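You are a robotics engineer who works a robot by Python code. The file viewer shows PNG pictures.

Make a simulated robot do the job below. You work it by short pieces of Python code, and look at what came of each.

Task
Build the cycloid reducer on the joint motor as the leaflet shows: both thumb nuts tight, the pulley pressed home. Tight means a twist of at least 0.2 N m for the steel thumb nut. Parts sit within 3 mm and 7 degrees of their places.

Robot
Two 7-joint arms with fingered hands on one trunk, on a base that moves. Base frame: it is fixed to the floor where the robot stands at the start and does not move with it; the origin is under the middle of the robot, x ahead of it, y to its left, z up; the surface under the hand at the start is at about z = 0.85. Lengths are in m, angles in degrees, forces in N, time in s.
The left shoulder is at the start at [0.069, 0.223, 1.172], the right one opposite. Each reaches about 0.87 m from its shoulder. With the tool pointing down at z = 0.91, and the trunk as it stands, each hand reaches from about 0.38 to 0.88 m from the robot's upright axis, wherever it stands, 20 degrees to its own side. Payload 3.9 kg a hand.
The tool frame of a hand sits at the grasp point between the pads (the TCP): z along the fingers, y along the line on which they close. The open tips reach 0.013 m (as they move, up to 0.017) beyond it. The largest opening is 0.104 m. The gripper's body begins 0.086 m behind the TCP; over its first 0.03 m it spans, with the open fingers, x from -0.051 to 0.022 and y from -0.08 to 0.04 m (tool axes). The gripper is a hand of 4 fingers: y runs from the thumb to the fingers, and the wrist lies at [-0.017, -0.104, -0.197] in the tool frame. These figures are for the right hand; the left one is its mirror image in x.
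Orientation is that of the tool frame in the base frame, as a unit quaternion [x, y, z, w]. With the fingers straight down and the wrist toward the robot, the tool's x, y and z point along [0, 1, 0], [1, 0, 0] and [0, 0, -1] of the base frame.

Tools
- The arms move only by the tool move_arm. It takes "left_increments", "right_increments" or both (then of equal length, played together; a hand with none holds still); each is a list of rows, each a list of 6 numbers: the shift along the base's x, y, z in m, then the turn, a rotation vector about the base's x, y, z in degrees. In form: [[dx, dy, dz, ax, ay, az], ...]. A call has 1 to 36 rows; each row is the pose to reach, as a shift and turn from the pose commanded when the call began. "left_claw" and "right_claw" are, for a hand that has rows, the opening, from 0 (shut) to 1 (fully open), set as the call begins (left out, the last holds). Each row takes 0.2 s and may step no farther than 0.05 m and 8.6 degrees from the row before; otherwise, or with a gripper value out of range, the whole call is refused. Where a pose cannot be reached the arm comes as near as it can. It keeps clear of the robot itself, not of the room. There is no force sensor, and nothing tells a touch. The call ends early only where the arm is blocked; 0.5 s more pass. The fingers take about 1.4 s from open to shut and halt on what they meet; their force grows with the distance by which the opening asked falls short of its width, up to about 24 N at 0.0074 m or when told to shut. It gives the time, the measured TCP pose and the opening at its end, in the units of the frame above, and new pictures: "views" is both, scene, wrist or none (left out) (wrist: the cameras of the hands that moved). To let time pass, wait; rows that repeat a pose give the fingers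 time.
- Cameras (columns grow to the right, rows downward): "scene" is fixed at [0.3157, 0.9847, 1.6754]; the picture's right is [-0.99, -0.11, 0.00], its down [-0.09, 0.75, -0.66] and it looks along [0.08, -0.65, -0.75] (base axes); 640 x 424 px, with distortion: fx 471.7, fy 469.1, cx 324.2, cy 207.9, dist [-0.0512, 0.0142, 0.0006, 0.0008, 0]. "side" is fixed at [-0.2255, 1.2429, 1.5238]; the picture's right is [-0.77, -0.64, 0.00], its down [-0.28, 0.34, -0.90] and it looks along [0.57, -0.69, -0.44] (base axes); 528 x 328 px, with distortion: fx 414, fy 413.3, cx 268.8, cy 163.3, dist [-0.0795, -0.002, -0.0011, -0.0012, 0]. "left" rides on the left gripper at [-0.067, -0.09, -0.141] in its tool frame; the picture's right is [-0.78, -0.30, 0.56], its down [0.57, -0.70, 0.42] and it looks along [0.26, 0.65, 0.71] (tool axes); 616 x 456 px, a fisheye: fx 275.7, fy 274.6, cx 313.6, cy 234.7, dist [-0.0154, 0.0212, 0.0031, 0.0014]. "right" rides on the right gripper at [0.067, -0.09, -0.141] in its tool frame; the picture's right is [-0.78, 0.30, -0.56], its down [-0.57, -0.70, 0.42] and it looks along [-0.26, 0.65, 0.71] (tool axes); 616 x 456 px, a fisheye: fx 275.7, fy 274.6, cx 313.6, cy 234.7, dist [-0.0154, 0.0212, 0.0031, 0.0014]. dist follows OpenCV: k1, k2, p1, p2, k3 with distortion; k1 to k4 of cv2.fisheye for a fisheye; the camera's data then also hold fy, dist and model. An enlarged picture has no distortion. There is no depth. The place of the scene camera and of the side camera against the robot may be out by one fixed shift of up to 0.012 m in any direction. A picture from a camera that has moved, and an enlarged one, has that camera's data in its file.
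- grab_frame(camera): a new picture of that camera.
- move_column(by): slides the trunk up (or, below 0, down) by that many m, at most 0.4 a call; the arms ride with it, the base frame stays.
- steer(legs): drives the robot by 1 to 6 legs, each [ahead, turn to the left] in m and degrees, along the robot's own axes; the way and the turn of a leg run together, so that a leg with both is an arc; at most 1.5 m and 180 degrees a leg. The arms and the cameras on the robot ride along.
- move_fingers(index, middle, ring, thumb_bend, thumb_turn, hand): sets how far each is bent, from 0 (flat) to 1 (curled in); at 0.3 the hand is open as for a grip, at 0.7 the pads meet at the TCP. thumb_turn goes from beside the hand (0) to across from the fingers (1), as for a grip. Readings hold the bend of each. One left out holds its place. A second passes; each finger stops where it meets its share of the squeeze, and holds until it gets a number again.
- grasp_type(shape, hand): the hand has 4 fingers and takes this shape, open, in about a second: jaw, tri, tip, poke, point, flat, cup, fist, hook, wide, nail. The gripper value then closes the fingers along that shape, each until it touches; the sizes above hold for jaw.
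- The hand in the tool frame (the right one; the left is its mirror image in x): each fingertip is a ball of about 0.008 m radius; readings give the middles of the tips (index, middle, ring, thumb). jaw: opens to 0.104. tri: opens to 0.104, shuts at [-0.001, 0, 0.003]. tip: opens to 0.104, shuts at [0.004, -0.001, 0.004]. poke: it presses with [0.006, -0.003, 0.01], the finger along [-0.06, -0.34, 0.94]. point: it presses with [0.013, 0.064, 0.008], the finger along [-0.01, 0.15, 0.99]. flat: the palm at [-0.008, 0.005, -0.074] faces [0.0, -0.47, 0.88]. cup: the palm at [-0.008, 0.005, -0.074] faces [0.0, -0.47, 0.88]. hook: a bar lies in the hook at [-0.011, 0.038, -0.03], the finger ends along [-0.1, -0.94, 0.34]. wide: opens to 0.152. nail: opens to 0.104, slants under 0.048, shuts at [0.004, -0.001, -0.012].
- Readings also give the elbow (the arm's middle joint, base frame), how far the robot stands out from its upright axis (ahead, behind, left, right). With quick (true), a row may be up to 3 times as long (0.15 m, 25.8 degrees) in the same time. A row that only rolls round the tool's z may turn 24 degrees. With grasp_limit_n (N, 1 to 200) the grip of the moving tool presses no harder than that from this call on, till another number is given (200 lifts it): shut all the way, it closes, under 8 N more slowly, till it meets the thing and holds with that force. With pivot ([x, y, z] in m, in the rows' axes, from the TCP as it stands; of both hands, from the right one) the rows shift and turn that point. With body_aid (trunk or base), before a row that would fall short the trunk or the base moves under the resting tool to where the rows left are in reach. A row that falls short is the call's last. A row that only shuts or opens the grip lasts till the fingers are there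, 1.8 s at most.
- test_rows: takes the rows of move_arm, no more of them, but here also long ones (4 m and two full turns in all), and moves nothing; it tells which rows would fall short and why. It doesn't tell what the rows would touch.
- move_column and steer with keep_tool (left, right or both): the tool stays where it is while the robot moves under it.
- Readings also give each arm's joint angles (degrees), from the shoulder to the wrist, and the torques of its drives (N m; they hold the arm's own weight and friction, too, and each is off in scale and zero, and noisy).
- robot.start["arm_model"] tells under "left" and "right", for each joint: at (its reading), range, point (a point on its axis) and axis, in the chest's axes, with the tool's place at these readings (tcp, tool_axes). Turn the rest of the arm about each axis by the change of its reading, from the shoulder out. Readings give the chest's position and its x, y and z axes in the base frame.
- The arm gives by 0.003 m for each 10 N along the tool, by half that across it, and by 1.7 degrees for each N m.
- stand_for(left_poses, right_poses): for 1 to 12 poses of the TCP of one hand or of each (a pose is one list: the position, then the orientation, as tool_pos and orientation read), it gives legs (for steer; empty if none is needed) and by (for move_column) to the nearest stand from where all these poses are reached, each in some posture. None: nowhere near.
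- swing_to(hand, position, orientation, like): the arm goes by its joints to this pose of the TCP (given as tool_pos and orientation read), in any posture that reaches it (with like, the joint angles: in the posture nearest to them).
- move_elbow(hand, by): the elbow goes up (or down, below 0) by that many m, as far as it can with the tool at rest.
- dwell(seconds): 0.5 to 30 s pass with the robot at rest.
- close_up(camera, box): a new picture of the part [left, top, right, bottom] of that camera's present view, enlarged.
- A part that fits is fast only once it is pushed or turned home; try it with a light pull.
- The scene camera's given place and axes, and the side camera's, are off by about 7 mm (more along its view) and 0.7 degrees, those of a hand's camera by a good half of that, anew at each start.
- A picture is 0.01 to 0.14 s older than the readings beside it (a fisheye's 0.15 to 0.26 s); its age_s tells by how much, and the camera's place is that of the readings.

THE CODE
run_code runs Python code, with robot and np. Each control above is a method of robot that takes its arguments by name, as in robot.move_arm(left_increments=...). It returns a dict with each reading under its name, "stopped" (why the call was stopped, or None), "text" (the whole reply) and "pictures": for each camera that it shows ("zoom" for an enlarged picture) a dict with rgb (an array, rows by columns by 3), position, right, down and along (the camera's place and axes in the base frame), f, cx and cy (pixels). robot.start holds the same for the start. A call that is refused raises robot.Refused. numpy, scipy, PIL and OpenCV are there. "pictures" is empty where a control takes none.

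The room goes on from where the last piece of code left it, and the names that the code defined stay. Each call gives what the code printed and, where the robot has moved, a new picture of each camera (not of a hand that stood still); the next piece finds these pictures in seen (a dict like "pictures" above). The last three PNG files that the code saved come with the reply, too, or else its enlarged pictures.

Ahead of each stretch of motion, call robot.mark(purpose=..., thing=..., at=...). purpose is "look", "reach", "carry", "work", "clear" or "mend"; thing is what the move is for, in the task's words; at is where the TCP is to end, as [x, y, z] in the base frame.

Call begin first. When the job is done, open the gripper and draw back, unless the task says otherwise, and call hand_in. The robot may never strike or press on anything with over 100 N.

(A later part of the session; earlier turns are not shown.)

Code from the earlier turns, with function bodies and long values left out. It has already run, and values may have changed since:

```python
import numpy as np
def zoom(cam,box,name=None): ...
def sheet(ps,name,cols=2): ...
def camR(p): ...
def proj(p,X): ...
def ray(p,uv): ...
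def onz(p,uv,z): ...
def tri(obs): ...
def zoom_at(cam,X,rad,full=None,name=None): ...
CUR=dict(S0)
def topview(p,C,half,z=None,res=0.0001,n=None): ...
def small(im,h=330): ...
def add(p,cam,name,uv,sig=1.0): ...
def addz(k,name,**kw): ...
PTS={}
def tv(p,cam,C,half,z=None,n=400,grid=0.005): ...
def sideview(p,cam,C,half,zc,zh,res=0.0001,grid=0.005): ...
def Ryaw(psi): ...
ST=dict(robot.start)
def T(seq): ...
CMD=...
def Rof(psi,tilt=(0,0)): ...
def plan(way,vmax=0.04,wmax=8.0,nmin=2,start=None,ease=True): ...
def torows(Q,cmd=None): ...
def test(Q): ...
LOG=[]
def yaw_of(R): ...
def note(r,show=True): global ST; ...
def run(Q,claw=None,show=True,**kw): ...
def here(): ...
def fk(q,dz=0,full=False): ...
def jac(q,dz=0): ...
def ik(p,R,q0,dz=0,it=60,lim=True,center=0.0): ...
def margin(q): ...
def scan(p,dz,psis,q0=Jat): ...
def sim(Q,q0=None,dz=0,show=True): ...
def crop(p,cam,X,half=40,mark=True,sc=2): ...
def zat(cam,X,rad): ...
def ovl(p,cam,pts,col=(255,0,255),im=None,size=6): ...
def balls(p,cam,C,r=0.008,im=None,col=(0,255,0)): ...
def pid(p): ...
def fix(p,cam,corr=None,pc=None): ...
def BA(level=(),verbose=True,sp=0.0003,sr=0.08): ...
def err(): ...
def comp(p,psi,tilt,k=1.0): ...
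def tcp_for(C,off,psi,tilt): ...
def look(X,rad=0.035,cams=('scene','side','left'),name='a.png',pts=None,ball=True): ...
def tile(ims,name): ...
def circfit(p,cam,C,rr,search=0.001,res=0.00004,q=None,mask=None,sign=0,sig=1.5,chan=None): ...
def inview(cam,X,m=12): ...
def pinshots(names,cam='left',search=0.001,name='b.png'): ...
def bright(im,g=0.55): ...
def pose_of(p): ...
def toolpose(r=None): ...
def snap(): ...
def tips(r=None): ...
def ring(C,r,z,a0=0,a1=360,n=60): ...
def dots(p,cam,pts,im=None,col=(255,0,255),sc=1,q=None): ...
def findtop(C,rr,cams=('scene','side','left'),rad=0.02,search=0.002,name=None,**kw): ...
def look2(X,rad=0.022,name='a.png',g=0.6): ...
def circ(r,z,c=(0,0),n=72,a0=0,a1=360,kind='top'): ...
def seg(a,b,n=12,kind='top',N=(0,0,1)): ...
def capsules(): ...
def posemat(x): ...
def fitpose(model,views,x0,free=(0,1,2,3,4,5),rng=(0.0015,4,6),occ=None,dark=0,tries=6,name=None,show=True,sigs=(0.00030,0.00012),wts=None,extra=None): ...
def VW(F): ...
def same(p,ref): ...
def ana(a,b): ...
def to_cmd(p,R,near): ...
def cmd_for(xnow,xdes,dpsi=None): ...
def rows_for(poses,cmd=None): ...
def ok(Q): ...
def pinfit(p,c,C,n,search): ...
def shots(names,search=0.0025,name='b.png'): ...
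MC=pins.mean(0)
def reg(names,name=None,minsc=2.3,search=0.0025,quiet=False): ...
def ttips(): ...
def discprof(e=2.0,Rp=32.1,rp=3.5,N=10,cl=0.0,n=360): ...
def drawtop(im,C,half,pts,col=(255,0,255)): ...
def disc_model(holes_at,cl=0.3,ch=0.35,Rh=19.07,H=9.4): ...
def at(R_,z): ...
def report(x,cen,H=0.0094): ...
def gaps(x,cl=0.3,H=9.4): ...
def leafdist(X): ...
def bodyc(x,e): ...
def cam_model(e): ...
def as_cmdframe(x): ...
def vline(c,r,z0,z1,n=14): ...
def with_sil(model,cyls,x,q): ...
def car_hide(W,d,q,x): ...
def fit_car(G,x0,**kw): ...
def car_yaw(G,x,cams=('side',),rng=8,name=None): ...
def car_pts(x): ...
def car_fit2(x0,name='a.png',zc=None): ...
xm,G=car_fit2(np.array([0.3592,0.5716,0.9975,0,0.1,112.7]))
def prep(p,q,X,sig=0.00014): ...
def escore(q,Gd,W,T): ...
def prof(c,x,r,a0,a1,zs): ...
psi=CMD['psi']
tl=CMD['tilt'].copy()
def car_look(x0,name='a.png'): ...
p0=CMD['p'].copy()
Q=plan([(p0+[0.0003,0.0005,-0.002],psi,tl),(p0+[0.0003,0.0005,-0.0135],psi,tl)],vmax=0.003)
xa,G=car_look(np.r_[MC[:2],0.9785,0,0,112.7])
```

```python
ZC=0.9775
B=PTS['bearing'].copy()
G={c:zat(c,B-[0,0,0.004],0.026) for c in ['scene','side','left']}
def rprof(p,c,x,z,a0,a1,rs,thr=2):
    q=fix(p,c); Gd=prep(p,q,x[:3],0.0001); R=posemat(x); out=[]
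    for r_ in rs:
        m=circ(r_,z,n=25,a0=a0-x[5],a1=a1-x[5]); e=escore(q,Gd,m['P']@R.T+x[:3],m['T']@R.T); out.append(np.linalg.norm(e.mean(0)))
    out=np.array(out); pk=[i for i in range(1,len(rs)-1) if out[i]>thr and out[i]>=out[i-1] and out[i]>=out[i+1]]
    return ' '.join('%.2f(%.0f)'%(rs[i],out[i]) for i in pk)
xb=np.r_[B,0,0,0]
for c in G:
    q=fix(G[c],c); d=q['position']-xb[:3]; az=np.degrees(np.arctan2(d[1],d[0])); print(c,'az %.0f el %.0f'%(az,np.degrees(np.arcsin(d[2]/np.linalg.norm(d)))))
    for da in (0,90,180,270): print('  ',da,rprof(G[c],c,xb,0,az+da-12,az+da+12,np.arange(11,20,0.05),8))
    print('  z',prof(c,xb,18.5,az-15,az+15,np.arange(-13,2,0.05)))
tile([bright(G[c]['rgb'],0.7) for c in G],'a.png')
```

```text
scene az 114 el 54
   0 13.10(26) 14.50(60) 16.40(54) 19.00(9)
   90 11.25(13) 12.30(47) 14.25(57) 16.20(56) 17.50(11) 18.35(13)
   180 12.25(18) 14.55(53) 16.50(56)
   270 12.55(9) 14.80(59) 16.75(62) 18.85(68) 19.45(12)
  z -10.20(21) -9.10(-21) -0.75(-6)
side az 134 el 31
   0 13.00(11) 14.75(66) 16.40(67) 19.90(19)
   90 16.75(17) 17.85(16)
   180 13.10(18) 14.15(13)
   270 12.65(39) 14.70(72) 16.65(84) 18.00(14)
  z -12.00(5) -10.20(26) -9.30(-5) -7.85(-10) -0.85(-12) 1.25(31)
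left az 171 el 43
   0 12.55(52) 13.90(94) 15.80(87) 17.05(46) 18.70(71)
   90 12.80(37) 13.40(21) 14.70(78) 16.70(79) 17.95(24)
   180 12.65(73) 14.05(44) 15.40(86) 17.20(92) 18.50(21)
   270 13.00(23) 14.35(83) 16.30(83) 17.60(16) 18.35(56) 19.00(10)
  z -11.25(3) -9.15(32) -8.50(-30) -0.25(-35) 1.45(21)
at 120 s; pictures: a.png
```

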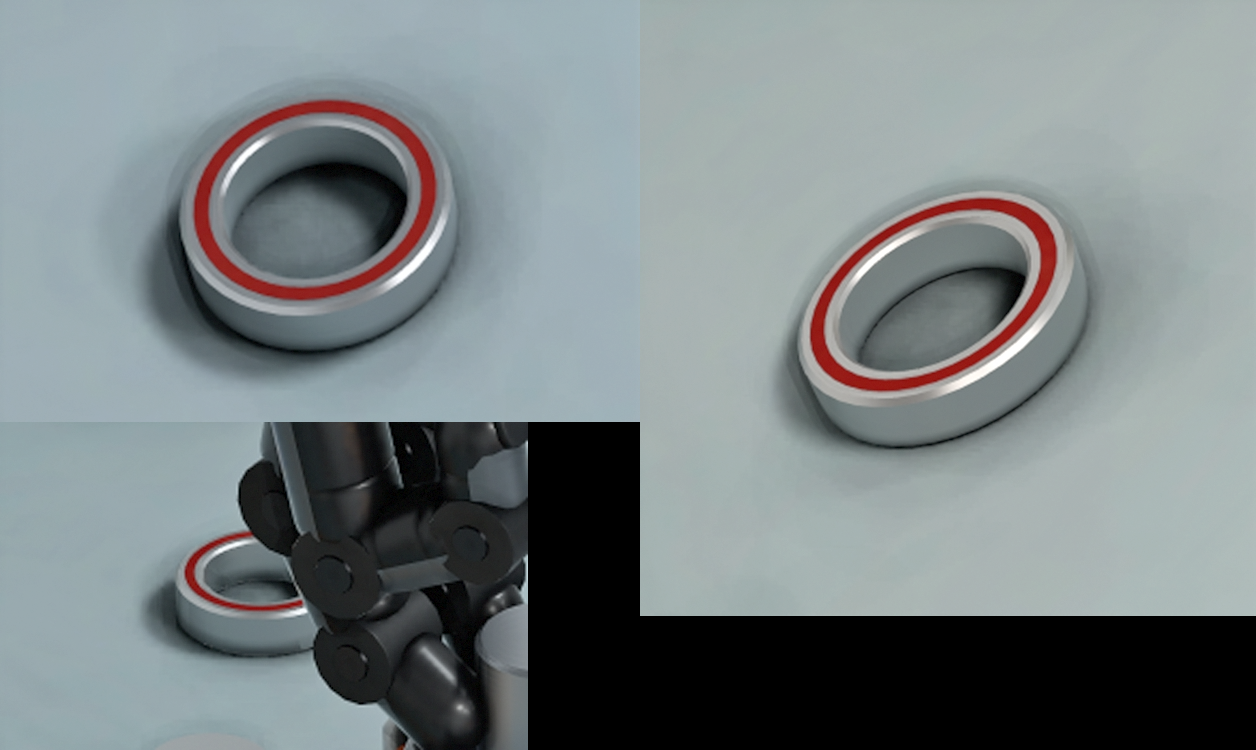

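```python
BRG=[circ(14.5,0,n=70),circ(16.5,0,n=80),circ(17.7,0,n=60),circ(18.5,-0.8,n=70,kind='near'),circ(18.5,-9.4,n=70,kind='near'),circ(12.6,-0.6,n=50,kind='far')]
xb=fitpose(BRG[:2],VW({c:G[c] for c in ['scene','side']}),xb,free=(0,1),rng=(0.001,1,1),tries=3)
psi=15.0; tl=np.array([-0.8,0.0])
print(np.round(Rof(psi,tl),4))
pg=np.r_[tcp_for(xb[:3],(0.001,-0.0005,0),psi,(0,0))[:2]-[0,0.0008],0.8609]
p0=CMD['p'].copy()
Q=plan([(p0+[0,0,0.028],CMD['psi']),(p0+[0.05,-0.03,0.036],10),(pg+[-0.03,0.02,0.07],14,tl),(pg+[0,0,0.026],psi,tl)],vmax=0.036)
print(np.round(Q,4)); ok(np.r_[Q,[np.r_[pg,psi,tl]]])
```

```text
fit [0.5493 0.4456 0.8609] tilt [0. 0.] yaw 0.0 score 9.7 [150, 150]
[[-0.2588  0.9658  0.0135]
 [ 0.9659  0.2588  0.0036]
 [ 0.      0.014  -0.9999]]
[[ 0.3622  0.5699  0.9844  9.1    -1.6423  1.4081]
 [ 0.3782  0.5605  1.0002  9.3584 -1.6423  1.4081]
 [ 0.4085  0.5422  1.0027  9.9162 -1.6423  1.4081]
 [ 0.4376  0.5229  0.9975 10.7377 -1.5417  1.2399]
 [ 0.4638  0.5043  0.9827 11.7218 -1.289   0.8175]
 [ 0.4877  0.4869  0.9631 12.7161 -1.0178  0.3641]
 [ 0.5103  0.4708  0.941  13.639  -0.8267  0.0447]
 [ 0.5317  0.4562  0.9168 14.3953 -0.8     0.    ]
 [ 0.5442  0.4478  0.8972 14.8125 -0.8     0.    ]
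 [ 0.5501  0.444   0.8869 15.     -0.8     0.    ]]
11 rows: every row is in reach
at 120 s; pictures: scene, side
```

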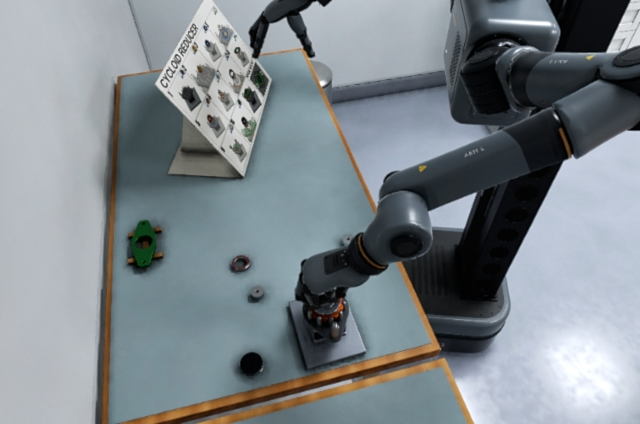

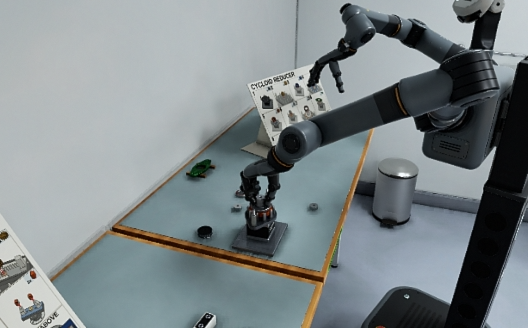

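```python
robot.mark(purpose="clear",thing="carrier",at=[float(v) for v in p0+[0,0,0.028]])
r=run([np.r_[CMD['p'],CMD['psi'],CMD['tilt']]],claw=0.53)
robot.mark(purpose="reach",thing="bearing",at=[float(v) for v in pg])
r=run(Q)
snap()
print(np.array(ST['left_fingertips'])*1000)
G={'left':zat('left',xb[:3],0.034)}
xl=fitpose(BRG,VW(G),xb,free=(0,1),rng=(0.003,1,1),tries=4,occ=capsules())
p,R=toolpose(); print('in tool',(xl[:3]-p)@R*1000)
F=look2(xb[:3]+[0,0,0.01],rad=0.045)
print(tips())
```

```text
t 121.9 pos [0.3622, 0.5694, 0.9665] err mm [-0.  -0.5 -0.2] rot err [-0.41  0.2  -0.09] w 0.0533 stopped None
t 124.5 pos [0.5485, 0.4428, 0.8857] err mm [-1.6 -1.2 -1.2] rot err [-0.44  0.09 -0.46] w 0.0541 stopped None
tool [0.548  0.4438 0.8854] yaw 14.65 err mm [-2.1 -0.2 -1.5] yaw -0.35 tilt [-0.04 -0.33]
[[ -9.   34.9   3.6]
 [ 10.4  34.6   3.6]
 [ 29.9  -6.7 -54.1]
 [ -0.1 -36.4   2.5]]
fit [0.5469 0.445  0.8609] tilt [0. 0.] yaw 0.0 score 9.7 [293]
in tool [ 1.5238 -1.1458 24.4337]
[[0.5841 0.4439 0.8823]
 [0.5789 0.4626 0.8822]
 [0.5331 0.4712 0.9392]
 [0.5129 0.4345 0.8823]]
at 124 s; pictures: scene, left, side, a.png
```

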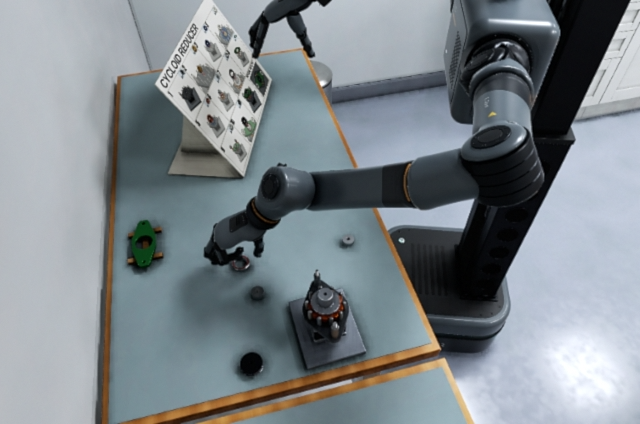

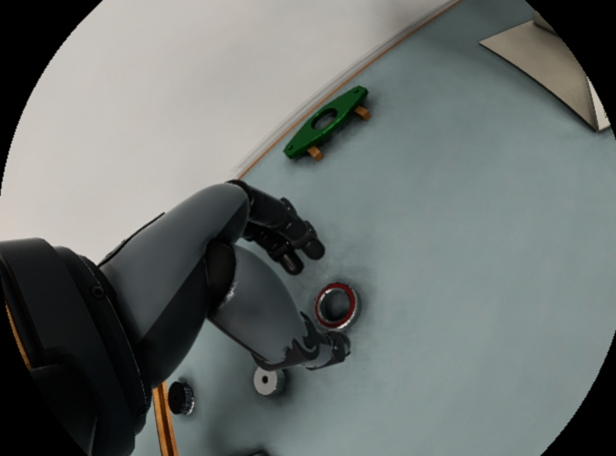

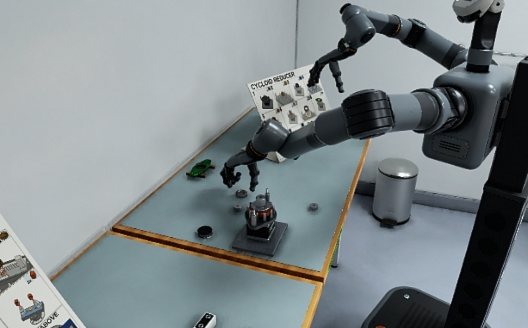

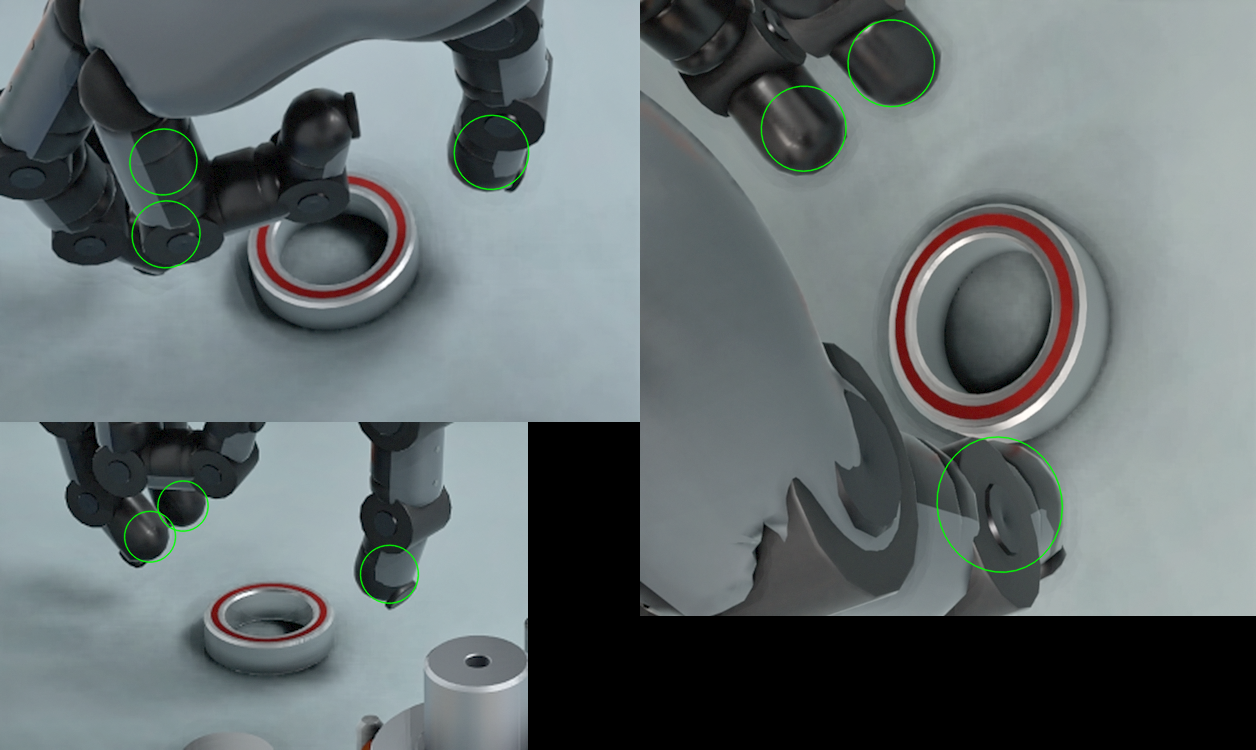

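```python
KEEP={}
KEEP['cover_l1']=zat('left',np.array([0.7665,0.4195,0.865]),0.075)
KEEP['pulley_l1']=zat('left',np.array([0.48,0.665,0.862]),0.04)
KEEP['nutB_l1']=zat('left',PTS['nutB']-[0,0,0.005],0.022)
KEEP['l1_corr']=xb[:3]-xl[:3]
pg=pg+np.array([-0.0002,0.0008,0])
Q=plan([(pg,psi,tl)],vmax=0.012)
r=run(Q)
r=run([Q[-1]],claw=0.0,grasp_limit_n=16)
snap()
print(np.array(ST['left_fingertips'])*1000)
F=look2(xb[:3],rad=0.04)
xg=fitpose(BRG,VW({c:F[c] for c in ['scene','side']}),xb,free=(0,1,2,3,4),rng=(0.002,3,1),tries=4,occ=capsules())
xl=fitpose(BRG,VW({'left':F['left']}),xg,free=(0,1,3,4),rng=(0.003,2,1),tries=4,occ=capsules())
p,R=toolpose(); print('in tool',(xl[:3]-p)@R*1000)
```

```text
t 125.7 pos [0.5498, 0.4434, 0.8614] err mm [-0.1 -1.4  0.5] rot err [-0.44  0.09 -0.62] w 0.0551 stopped None
t 126.6 pos [0.5484, 0.4441, 0.862] err mm [-1.5 -0.7  1.1] rot err [-0.65  0.39 -0.21] w 0.0416 stopped None
tool [0.5477 0.4445 0.8638] yaw 14.95 err mm [-2.2 -0.3  2.9] yaw -0.05 tilt [ 0.3  -0.34]
[[ -8.6  23.3   3.2]
 [ 11.6  23.9   3.4]
 [ 29.9  -6.7 -54.1]
 [  0.8 -36.4   3.2]]
fit [0.5469 0.4453 0.8605] tilt [0.1 0.2] yaw 0.0 score 7.9 [277, 286]
fit [0.545  0.4448 0.8605] tilt [ 0.9 -1. ] yaw 0.0 score 8.8 [291]
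in tool [ 1.008  -2.5399  3.2816]
at 127 s; pictures: scene, left, side, a.png
```

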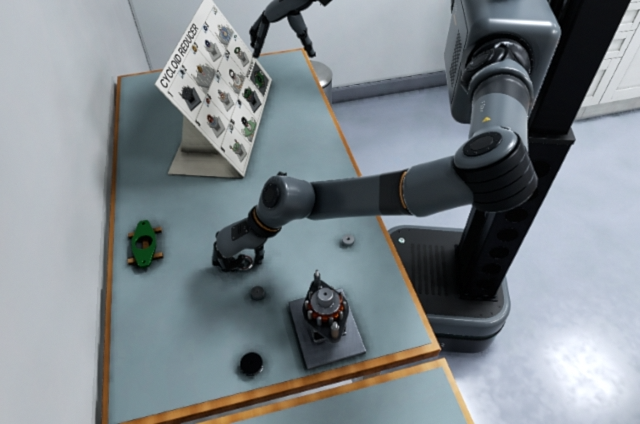

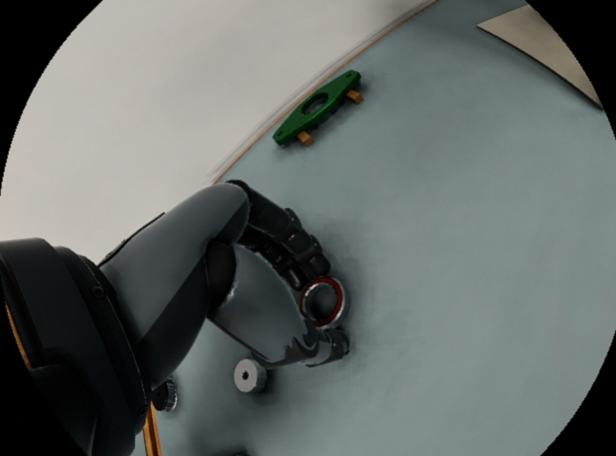

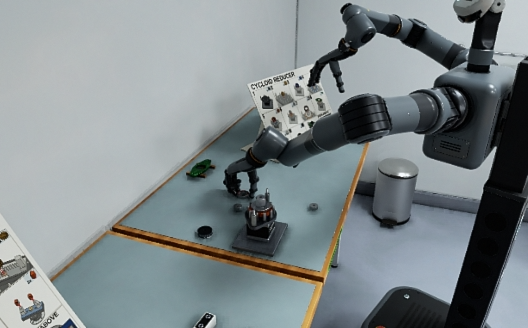

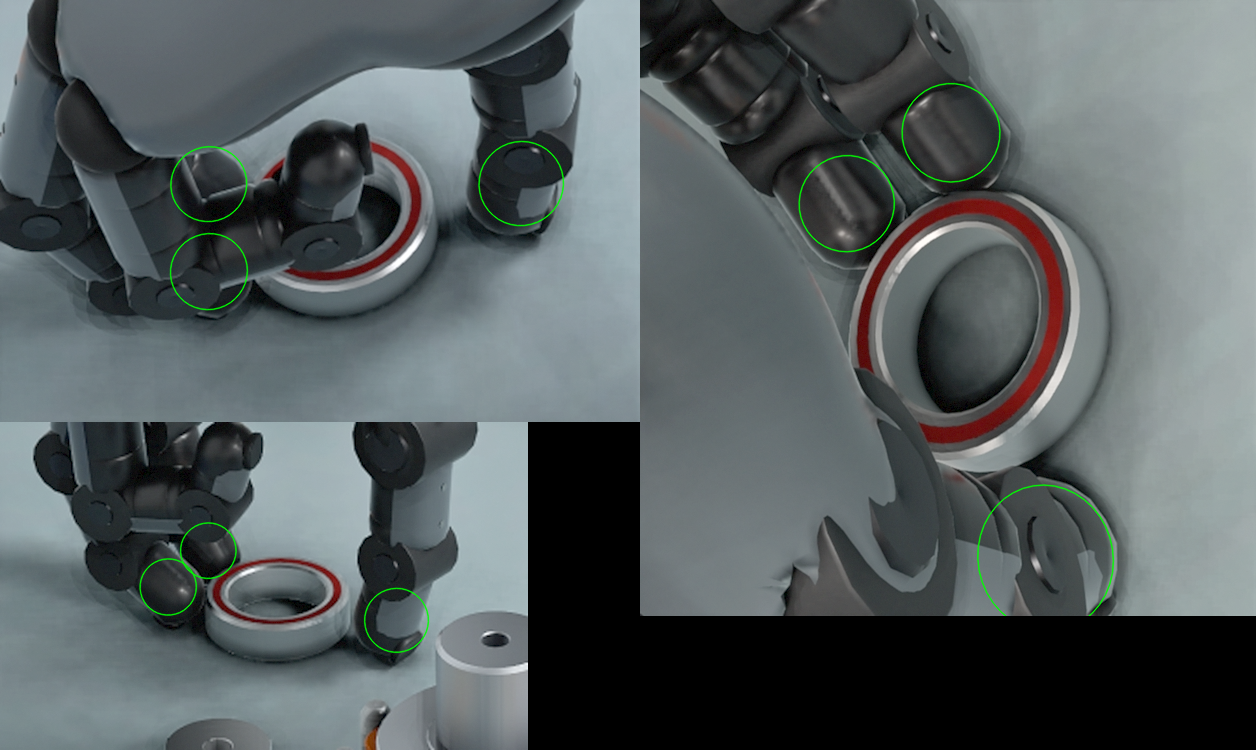

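```python
robot.mark(purpose="mend",thing="bearing",at=[float(v) for v in pg+[0,0,0.001]])
pg=pg+np.array([-0.0005,0,0.0011]); tl=np.array([-0.3,0.0])
r=run([np.r_[pg,psi,tl]]*3,claw=0.0,grasp_limit_n=16)
snap()
print(np.array(ST['left_fingertips'])*1000)
F=look2(xb[:3],rad=0.04)
xg=fitpose(BRG,VW({c:F[c] for c in ['scene','side']}),xg,free=(0,1,2,3,4),rng=(0.002,3,1),tries=4,occ=capsules())
xl=fitpose(BRG,VW({'left':F['left']}),xg,free=(0,1,3,4),rng=(0.003,2,1),tries=4,occ=capsules())
p,R=toolpose(); print('in tool',(xl[:3]-p)@R*1000)
```

```text
t 128.1 pos [0.5487, 0.4439, 0.862] err mm [-0.7 -0.9  0. ] rot err [-0.54  0.07 -0.3 ] w 0.0238 stopped None
tool [0.5488 0.4453 0.8632] yaw 14.83 err mm [-0.6  0.5  1.2] yaw -0.17 tilt [-0.11 -0.57]
[[ -8.1  14.    4.1]
 [ 10.9  13.9   4.1]
 [ 30.5  -6.7 -60. ]
 [  1.1 -30.4   3.1]]
fit [0.5455 0.443  0.8592] tilt [0.8 3.9] yaw 0.0 score 7.0 [223, 226]
fit [0.543  0.4451 0.8592] tilt [4.5 6. ] yaw 0.0 score 5.5 [220]
in tool [ 1.3586 -5.696   3.8934]
at 128 s; pictures: scene, left, side, a.png
```

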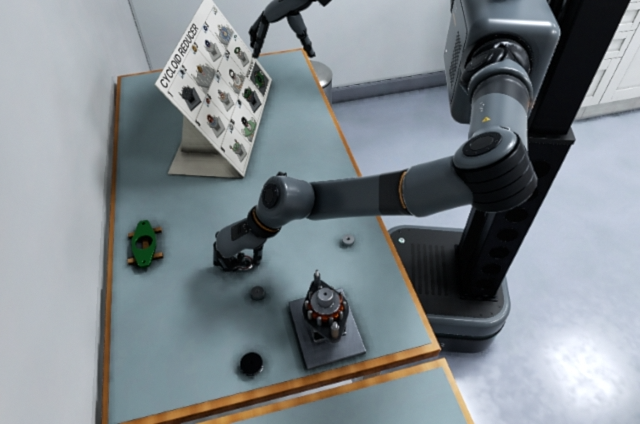

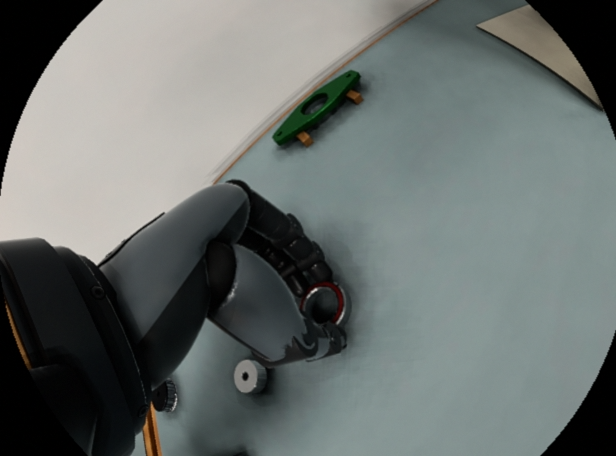

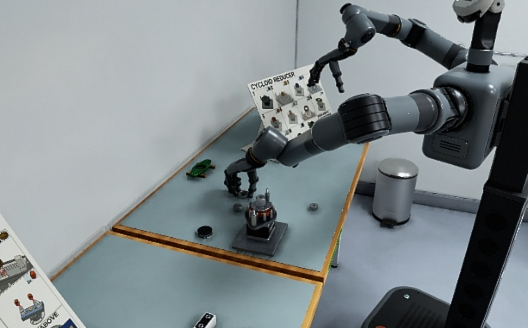

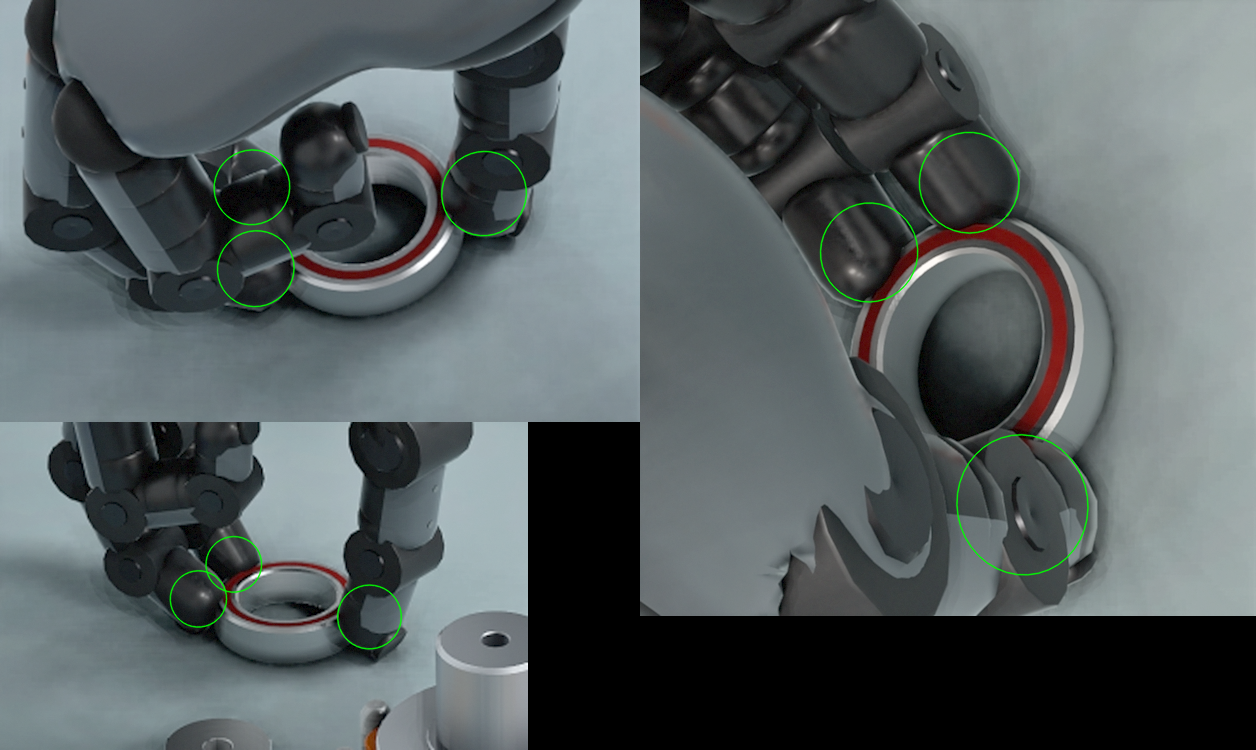

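```python
x0=np.array([0.5425,0.4440,0.8607,0,0,0])
G={c:zat(c,x0[:3]-[0,0,0.003],0.03) for c in ['scene','side','left']}
xg=fitpose(BRG,VW({c:G[c] for c in ['scene','side']}),x0,free=(0,1,2,3,4),rng=(0.0015,2,1),tries=6,occ=capsules())
xl=fitpose(BRG,VW({'left':G['left']}),xg,free=(0,1,3,4),rng=(0.002,1.5,1),tries=6,occ=capsules())
p,R=toolpose(); print('in tool',(xl[:3]-p)@R*1000)
bp=lambda x:np.concatenate([m['P'] for m in BRG[:2]])@posemat(x).T+x[:3]
tile([dots(G[c],c,bp(xl if c=='left' else xg),im=bright(G[c]['rgb'],0.7)) for c in G],'a.png')
```

```text
fit [0.5419 0.4447 0.8607] tilt [0.6 0.2] yaw 0.0 score 9.0 [239, 237]
fit [0.5411 0.4449 0.8607] tilt [ 0.8 -0.2] yaw 0.0 score 6.9 [244]
in tool [ 1.5583 -7.5193  2.4078]
at 128 s; pictures: a.png
```

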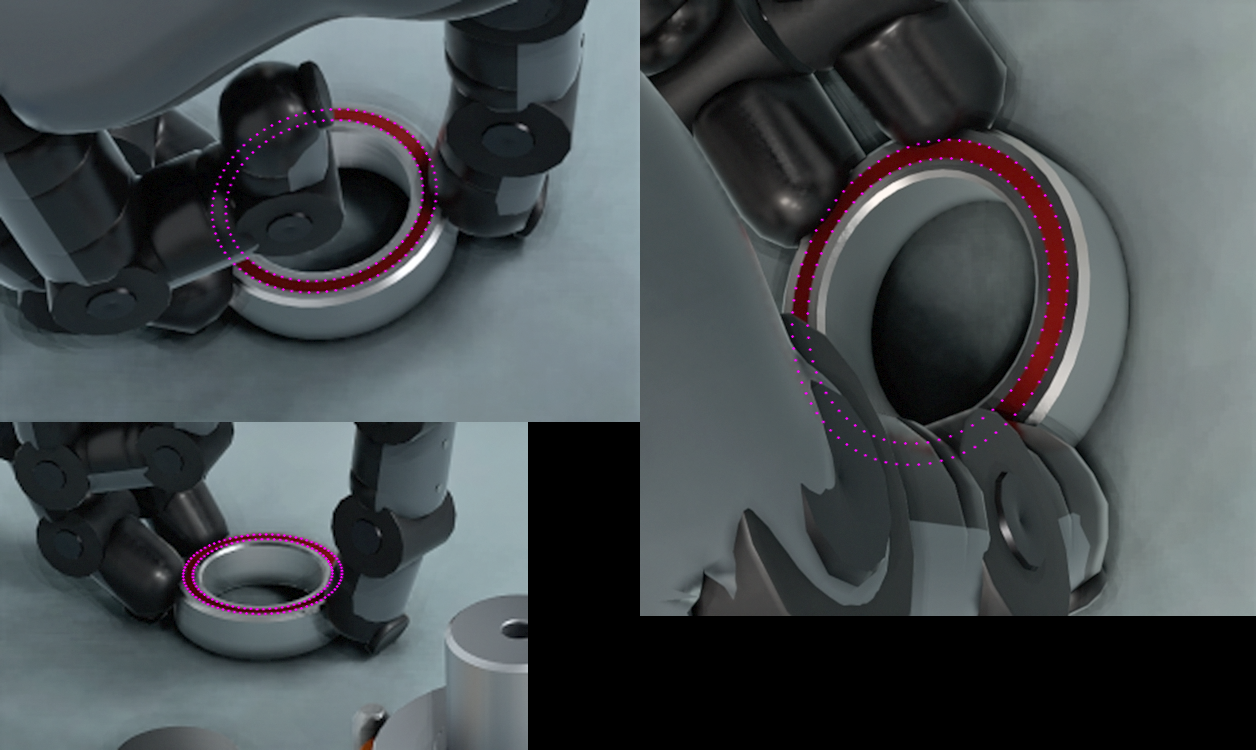

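```python
robot.mark(purpose="carry",thing="bearing",at=[0.368,0.572,0.967])
p0=CMD['p'].copy()
r=run([np.r_[p0+[0,0,dz],psi,tl] for dz in (0.003,0.008,0.014)])
snap()
print(np.array(ST['left_fingertips'])*1000)
x0=xg+np.array([0,0,0.0125,0,0,0])
G={c:zat(c,x0[:3]-[0,0,0.003],0.03) for c in ['scene','side','left']}
xg2=fitpose(BRG,VW({c:G[c] for c in ['scene','side']}),x0,free=(0,1,2,3,4),rng=(0.002,4,1),tries=6,occ=capsules())
xl=fitpose(BRG,VW({'left':G['left']}),xg2,free=(0,1,3,4),rng=(0.002,1.5,1),tries=6,occ=capsules())
p,R=toolpose(); print('in tool',(xl[:3]-p)@R*1000)
tile([dots(G[c],c,bp(xl if c=='left' else xg2),im=bright(G[c]['rgb'],0.7)) for c in G],'a.png')
```

```text
t 129.1 pos [0.5486, 0.4467, 0.8744] err mm [-0.8  1.9 -1.6] rot err [-0.36 -0.07 -0.21] w 0.0237 stopped None
tool [0.5475 0.4464 0.8756] yaw 14.85 err mm [-1.8  1.7 -0.4] yaw -0.15 tilt [-0.1  -0.44]
[[ -8.1  14.    4.1]
 [ 10.9  13.9   4.1]
 [ 30.1  -4.5 -63.8]
 [  1.1 -30.4   3.1]]
fit [0.5413 0.4458 0.8728] tilt [ 1.2 -0.3] yaw 0.0 score 8.6 [240, 236]
fit [0.5399 0.4461 0.8728] tilt [ 1.4 -0.9] yaw 0.0 score 6.8 [240]
in tool [ 1.6169 -7.4671  2.7504]
at 129 s; pictures: scene, left, side, a.png
```

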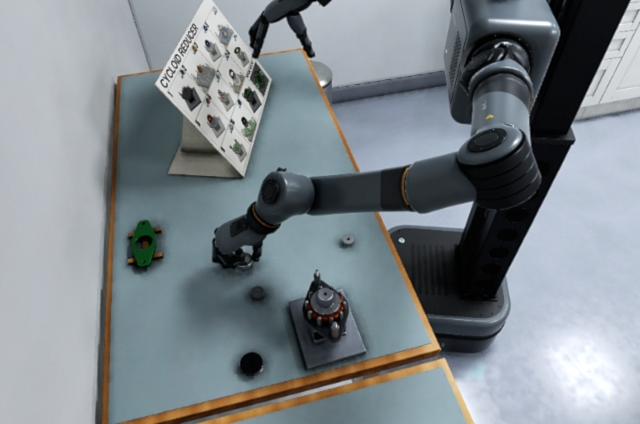

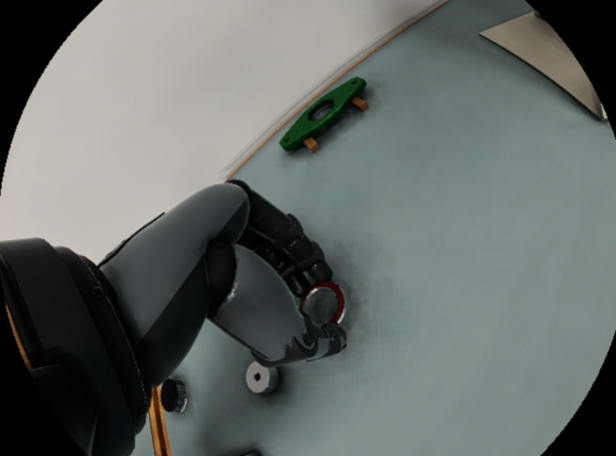

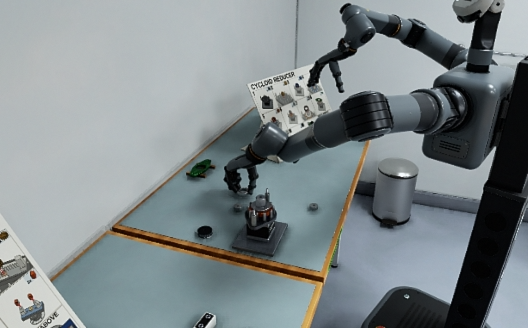

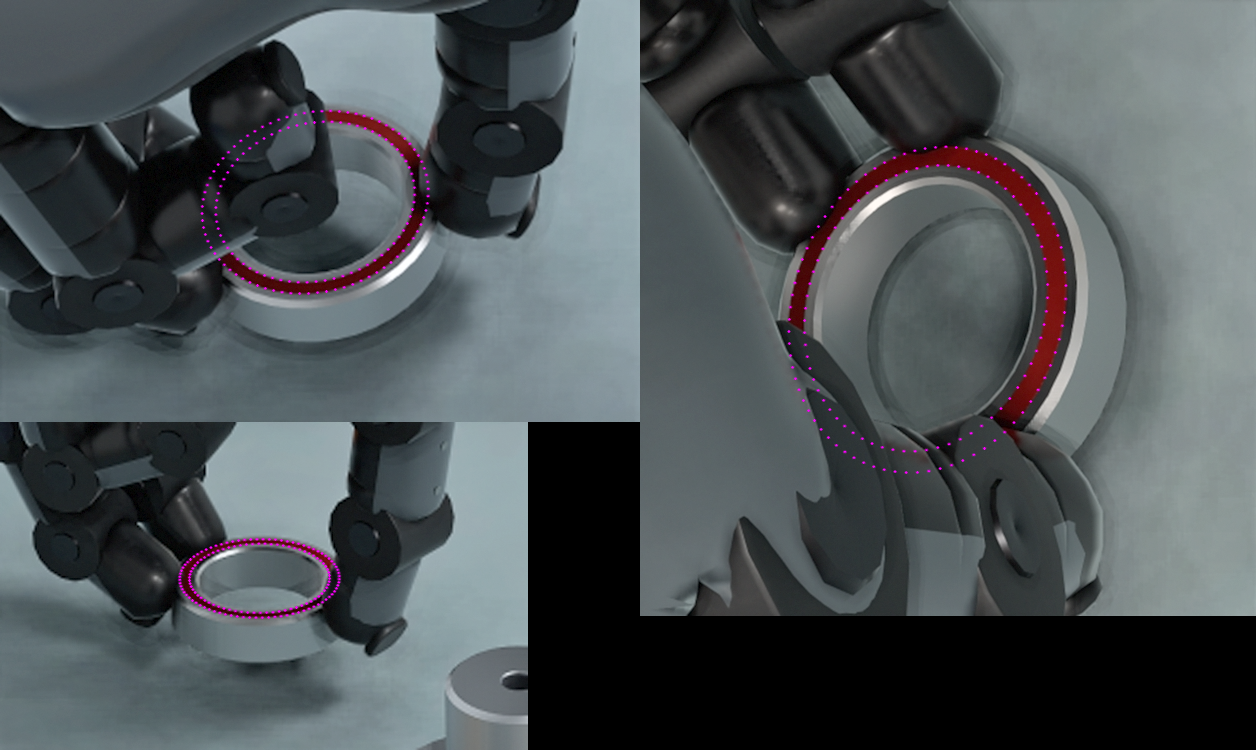

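```python
xn=xg2.copy(); xn[3:5]=[1.25,-0.5]
xdes=np.r_[MC[:2],ZC+0.010+0.0035,0,0,0]
ph,psi,tl=cmd_for(xn,xdes); ph=ph+[0,-0.0006,0]; print(ph,psi,tl)
p0=CMD['p'].copy()
Q=plan([(p0+[-0.012,0.008,0.045],psi),([0.485,0.492,0.985],psi,tl),([0.41,0.545,1.010],psi,tl),(ph+[0.002,-0.001,0.010],psi,tl),(ph,psi,tl)],vmax=0.028)
print(np.round(Q[:,:3],3).tolist())
assert ok(Q)
r=run(Q)
snap()
print(np.array(ST['left_fingertips'])*1000)
reg(['pin0','pin1','pin2','pin3','pin4','stud1','nutA','nutB'],search=0.0028)
def brg_look(x0,name='a.png',rng=(0.0015,2,1)):
    G={c:zat(c,x0[:3]-[0,0,0.009],0.03) for c in ['scene','side','left']}
    for cams in (['side','scene'],['left'],['side','left']):
        xa=fitpose(BRG[:2]+BRG[3:4] if cams==['left'] else BRG,VW({c:G[c] for c in cams}),x0,free=(0,1,2,3,4),rng=rng,tries=5,occ=capsules(),show=False,sigs=(0.00025,0.0001)); report(xa,MC[:2],0.010)
    tile([dots(G[c],c,bp(xa),im=bright(G[c]['rgb'],0.7)) for c in G],name); return xa,G
xa,G=brg_look(xdes)
```

```text
[0.3678 0.5707 0.9941] 15.002822174294982 [ 0.5065 -1.078 ]
[[0.547, 0.446, 0.889], [0.542, 0.45, 0.91], [0.532, 0.457, 0.932], [0.519, 0.466, 0.953], [0.504, 0.478, 0.97], [0.487, 0.491, 0.984], [0.467, 0.505, 0.994], [0.448, 0.519, 1.003], [0.427, 0.534, 1.008], [0.406, 0.548, 1.01], [0.384, 0.561, 1.008], [0.369, 0.57, 1.003], [0.368, 0.571, 0.994]]
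13 rows: every row is in reach
t 132.2 pos [0.3662, 0.574, 0.9937] err mm [-1.6  3.3 -0.4] rot err [-0.02  0.12 -0.37] w 0.0 stopped None
tool [0.3676 0.5726 0.9936] yaw 14.86 err mm [-0.1  2.  -0.6] yaw -0.14 tilt [-0.16 -0.12]
[[ -7.1   3.5   4.1]
 [ 11.2   4.2   3.4]
 [ 29.7  -6.9 -53.5]
 [  0.3  -9.1   3. ]]
pin0 [ 0.31 -1.45] s 4.1 | pin1 [ 0.39 -1.48] s 3.7 | pin2 [ 0.42 -1.56] s 3.2 | pin3 [ 0.4  -1.71] s 3.3 | pin4 [ 0.4  -1.81] s 3.8 | stud1 [ 0.18 -1.28] s 3.5 | nutA [ 0.97 -0.9 ] s 3.9 | nutB [ 0.33 -1.08] s 3.9 | 
reg [ 0.05  0.09 -0.1 ] [-0.52  1.07  0.96] res [0.3 0.2 0.2 0.5 0.3 0.5 0.  0.2]
top [ 0.56 -1.31 41.19] tilt 2.3 low side -130 bottom [ 0.82 -1.   31.2 ]
top [-1.59  0.78 42.29] tilt 5.7 low side -33 bottom [-2.42  1.33 32.34]
top [-1.35  0.56 42.82] tilt 2.5 low side -137 bottom [-1.03  0.86 32.83]
at 132 s; pictures: scene, left, side, a.png
```

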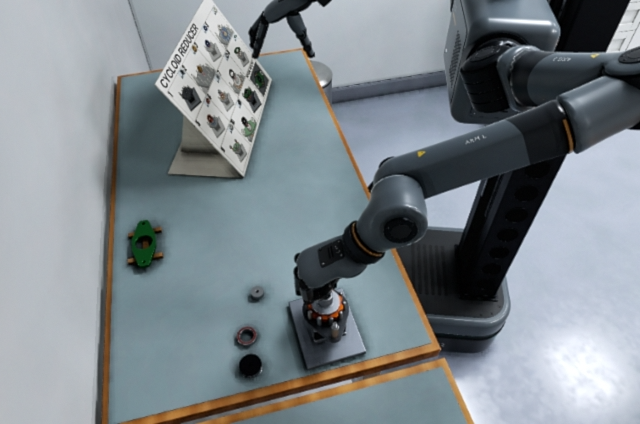

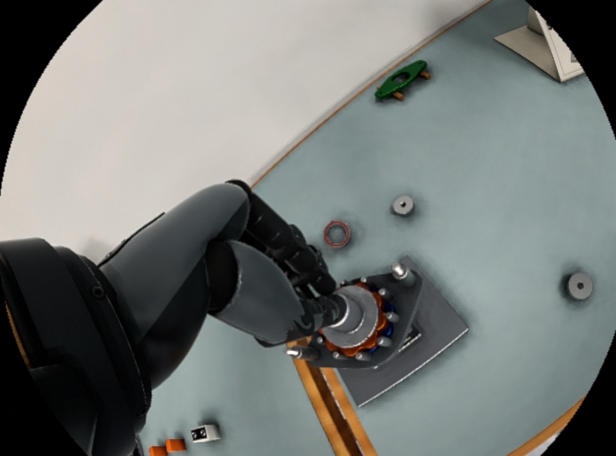

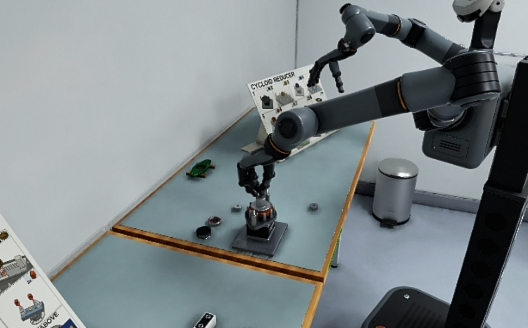

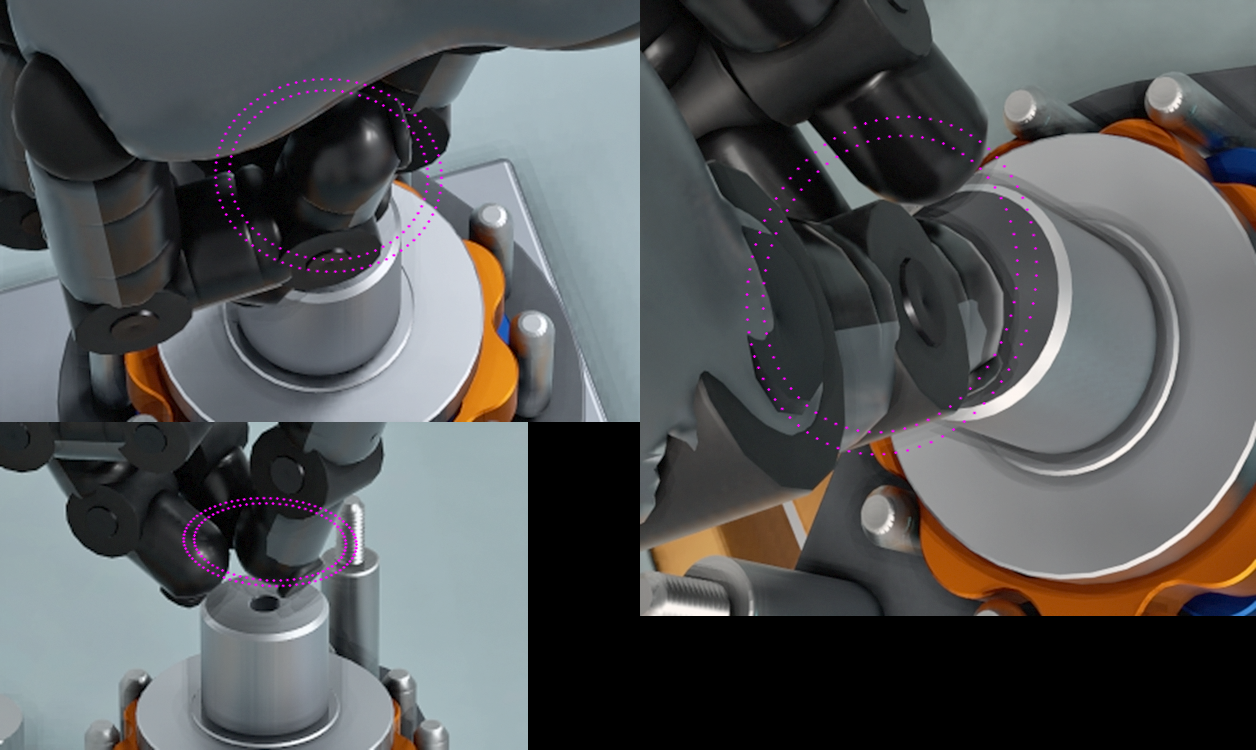

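```python
X=onz(fix(CUR['scene'],'scene'),np.array([246.,335.]),0.8609) if True else None
X=np.array(X).ravel(); print(X)
G={c:zat(c,X-[0,0,0.004],0.03) for c in ['scene','side','left']}
xb=fitpose(BRG,VW({c:G[c] for c in ['scene','side']}),np.r_[X,0,0,0],free=(0,1),rng=(0.004,1,1),tries=6)
xb2=fitpose(BRG,VW(G),xb,free=(0,1,2,3,4),rng=(0.001,1,1),tries=4)
G2={c:zat(c,np.array([0.485,0.64,0.858]),0.06) for c in ['scene','side']}
tile([dots(G['left'],'left',bp(xb),im=bright(G['left']['rgb'],0.7))]+[dots(G2[c],c,bp(xb),im=bright(G2[c]['rgb'],0.5)) for c in G2],'a.png')
for r_ in LOG:
    if isinstance(r_,dict) and r_.get('left_shape')=='nail': print(round(r_['time'],1) if 'time' in r_ else '',r_['left_grip_width'],np.round(np.array(r_['left_fingertips'])*1000,1).tolist())
```

```text
[0.5044 0.6053 0.8609]
fit [0.5033 0.6056 0.8609] tilt [0. 0.] yaw 0.0 score 9.9 [298, 300]
fit [0.5032 0.6057 0.8611] tilt [0.  0.2] yaw 0.0 score 7.9 [298, 300, 297]
18.6 0.1027 [[-11.6, 56.4, 3.4], [11.3, -3.2, -41.0], [30.2, -7.0, -54.4], [0.1, -60.5, 1.8]]
20.6 0.0327 [[-8.2, 22.2, -12.3], [11.2, -4.2, -45.9], [30.2, -7.0, -54.4], [-0.9, -25.3, -12.2]]
21.9 0.0327 [[-9.8, 22.5, -12.0], [11.2, -4.2, -45.9], [29.4, -8.0, -54.8], [-0.9, -25.3, -12.2]]
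22.6 0.0234 [[-9.0, 15.5, -12.0], [11.2, -4.2, -45.9], [29.4, -8.0, -54.8], [-1.5, -20.1, -13.1]]
23.7 0.0183 [[-8.9, 15.1, -12.5], [11.0, -3.7, -53.2], [30.0, -7.1, -60.1], [0.2, -18.4, -14.1]]
25.2 0.0165 [[-7.2, 14.0, -11.2], [11.0, -3.7, -53.2], [30.0, -7.1, -60.1], [-0.1, -19.6, -13.5]]
28.2 0.0166 [[-8.2, 14.3, -11.6], [11.8, -4.7, -51.3], [30.0, -7.1, -60.1], [-0.4, -19.3, -13.4]]
34.0 0.0165 [[-8.2, 14.3, -11.6], [11.8, -4.7, -51.3], [29.6, -6.0, -58.6], [-0.2, -18.3, -13.0]]
35.2 0.0165 [[-8.2, 14.3, -11.6], [11.8, -4.7, -51.3], [29.6, -6.0, -58.6], [-0.2, -18.3, -13.0]]
36.2 0.0165 [[-8.2, 14.3, -11.6], [11.8, -4.7, -51.3], [29.6, -6.0, -58.6], [-0.2, -18.3, -13.0]]
36.9 0.0168 [[-8.2, 14.3, -11.6], [11.4, -2.2, -53.5], [29.6, -6.3, -61.5], [-1.4, -18.1, -13.2]]
38.6 0.0353 [[-8.9, 22.9, -11.8], [10.9, -2.8, -45.4], [29.6, -6.7, -54.5], [-1.7, -27.5, -14.0]]
40.7 0.031 [[-8.9, 22.9, -11.8], [10.9, -2.8, -45.4], [29.9, -8.3, -54.1], [0.2, -23.9, -13.1]]
43.2 0.0309 [[-8.9, 22.9, -11.8], [10.9, -2.8, -45.4], [30.0, -6.7, -53.8], [0.2, -23.9, -13.1]]
71.7 0.0899 [[-11.7, 58.4, 3.2], [10.4, -3.7, -43.9], [30.0, -7.2, -53.4], [0.6, -60.1, 0.6]]
76.2 0.0326 [[-8.6, 23.1, -12.3], [10.9, -2.4, -45.5], [30.0, -7.2, -53.4], [-1.9, -23.7, -12.6]]
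76.9 0.0234 [[-7.8, 16.3, -12.8], [10.9, -2.4, -45.5], [30.0, -7.2, -53.4], [-1.0, -20.8, -12.7]]
78.0 0.0176 [[-8.7, 14.6, -12.6], [11.4, -2.8, -52.6], [29.6, -6.8, -60.2], [-1.4, -19.1, -14.3]]
81.6 0.0175 [[-8.7, 14.6, -12.6], [11.3, -3.4, -54.8], [29.9, -5.6, -62.1], [-1.4, -19.1, -14.3]]
82.7 0.0175 [[-8.7, 14.6, -12.6], [11.3, -3.4, -54.8], [29.9, -5.6, -62.1], [-1.4, -19.1, -14.3]]
83.9 0.0173 [[-8.0, 14.7, -12.4], [10.9, -1.2, -55.8], [30.2, -5.3, -62.8], [0.9, -17.3, -13.1]]
85.0 0.0177 [[-8.4, 13.9, -12.4], [10.9, -1.2, -55.8], [30.2, -5.3, -62.8], [0.2, -19.3, -13.0]]
85.5 0.0177 [[-8.1, 13.8, -11.6], [10.9, -1.2, -55.8], [30.2, -5.3, -62.8], [0.2, -19.3, -13.0]]
86.2 0.0177 [[-8.1, 13.8, -11.6], [10.9, -1.2, -55.8], [30.2, -5.3, -62.8], [-0.9, -19.2, -13.2]]
86.8 0.0177 [[-8.1, 13.8, -11.6], [10.9, -1.2, -55.8], [30.2, -5.3, -62.8], [-0.9, -19.2, -13.2]]
87.5 0.0177 [[-8.1, 13.8, -11.6], [10.9, -1.2, -55.8], [30.2, -5.3, -62.8], [-0.9, -19.2, -13.2]]
89.2 0.0286 [[-9.1, 19.0, -12.4], [11.3, -3.7, -49.8], [29.8, -6.6, -57.6], [-0.2, -22.3, -14.2]]
92.3 0.03 [[-9.5, 22.2, -12.1], [10.9, -3.4, -46.4], [30.2, -7.3, -53.7], [0.3, -24.1, -13.8]]
at 132 s; pictures: a.png
```

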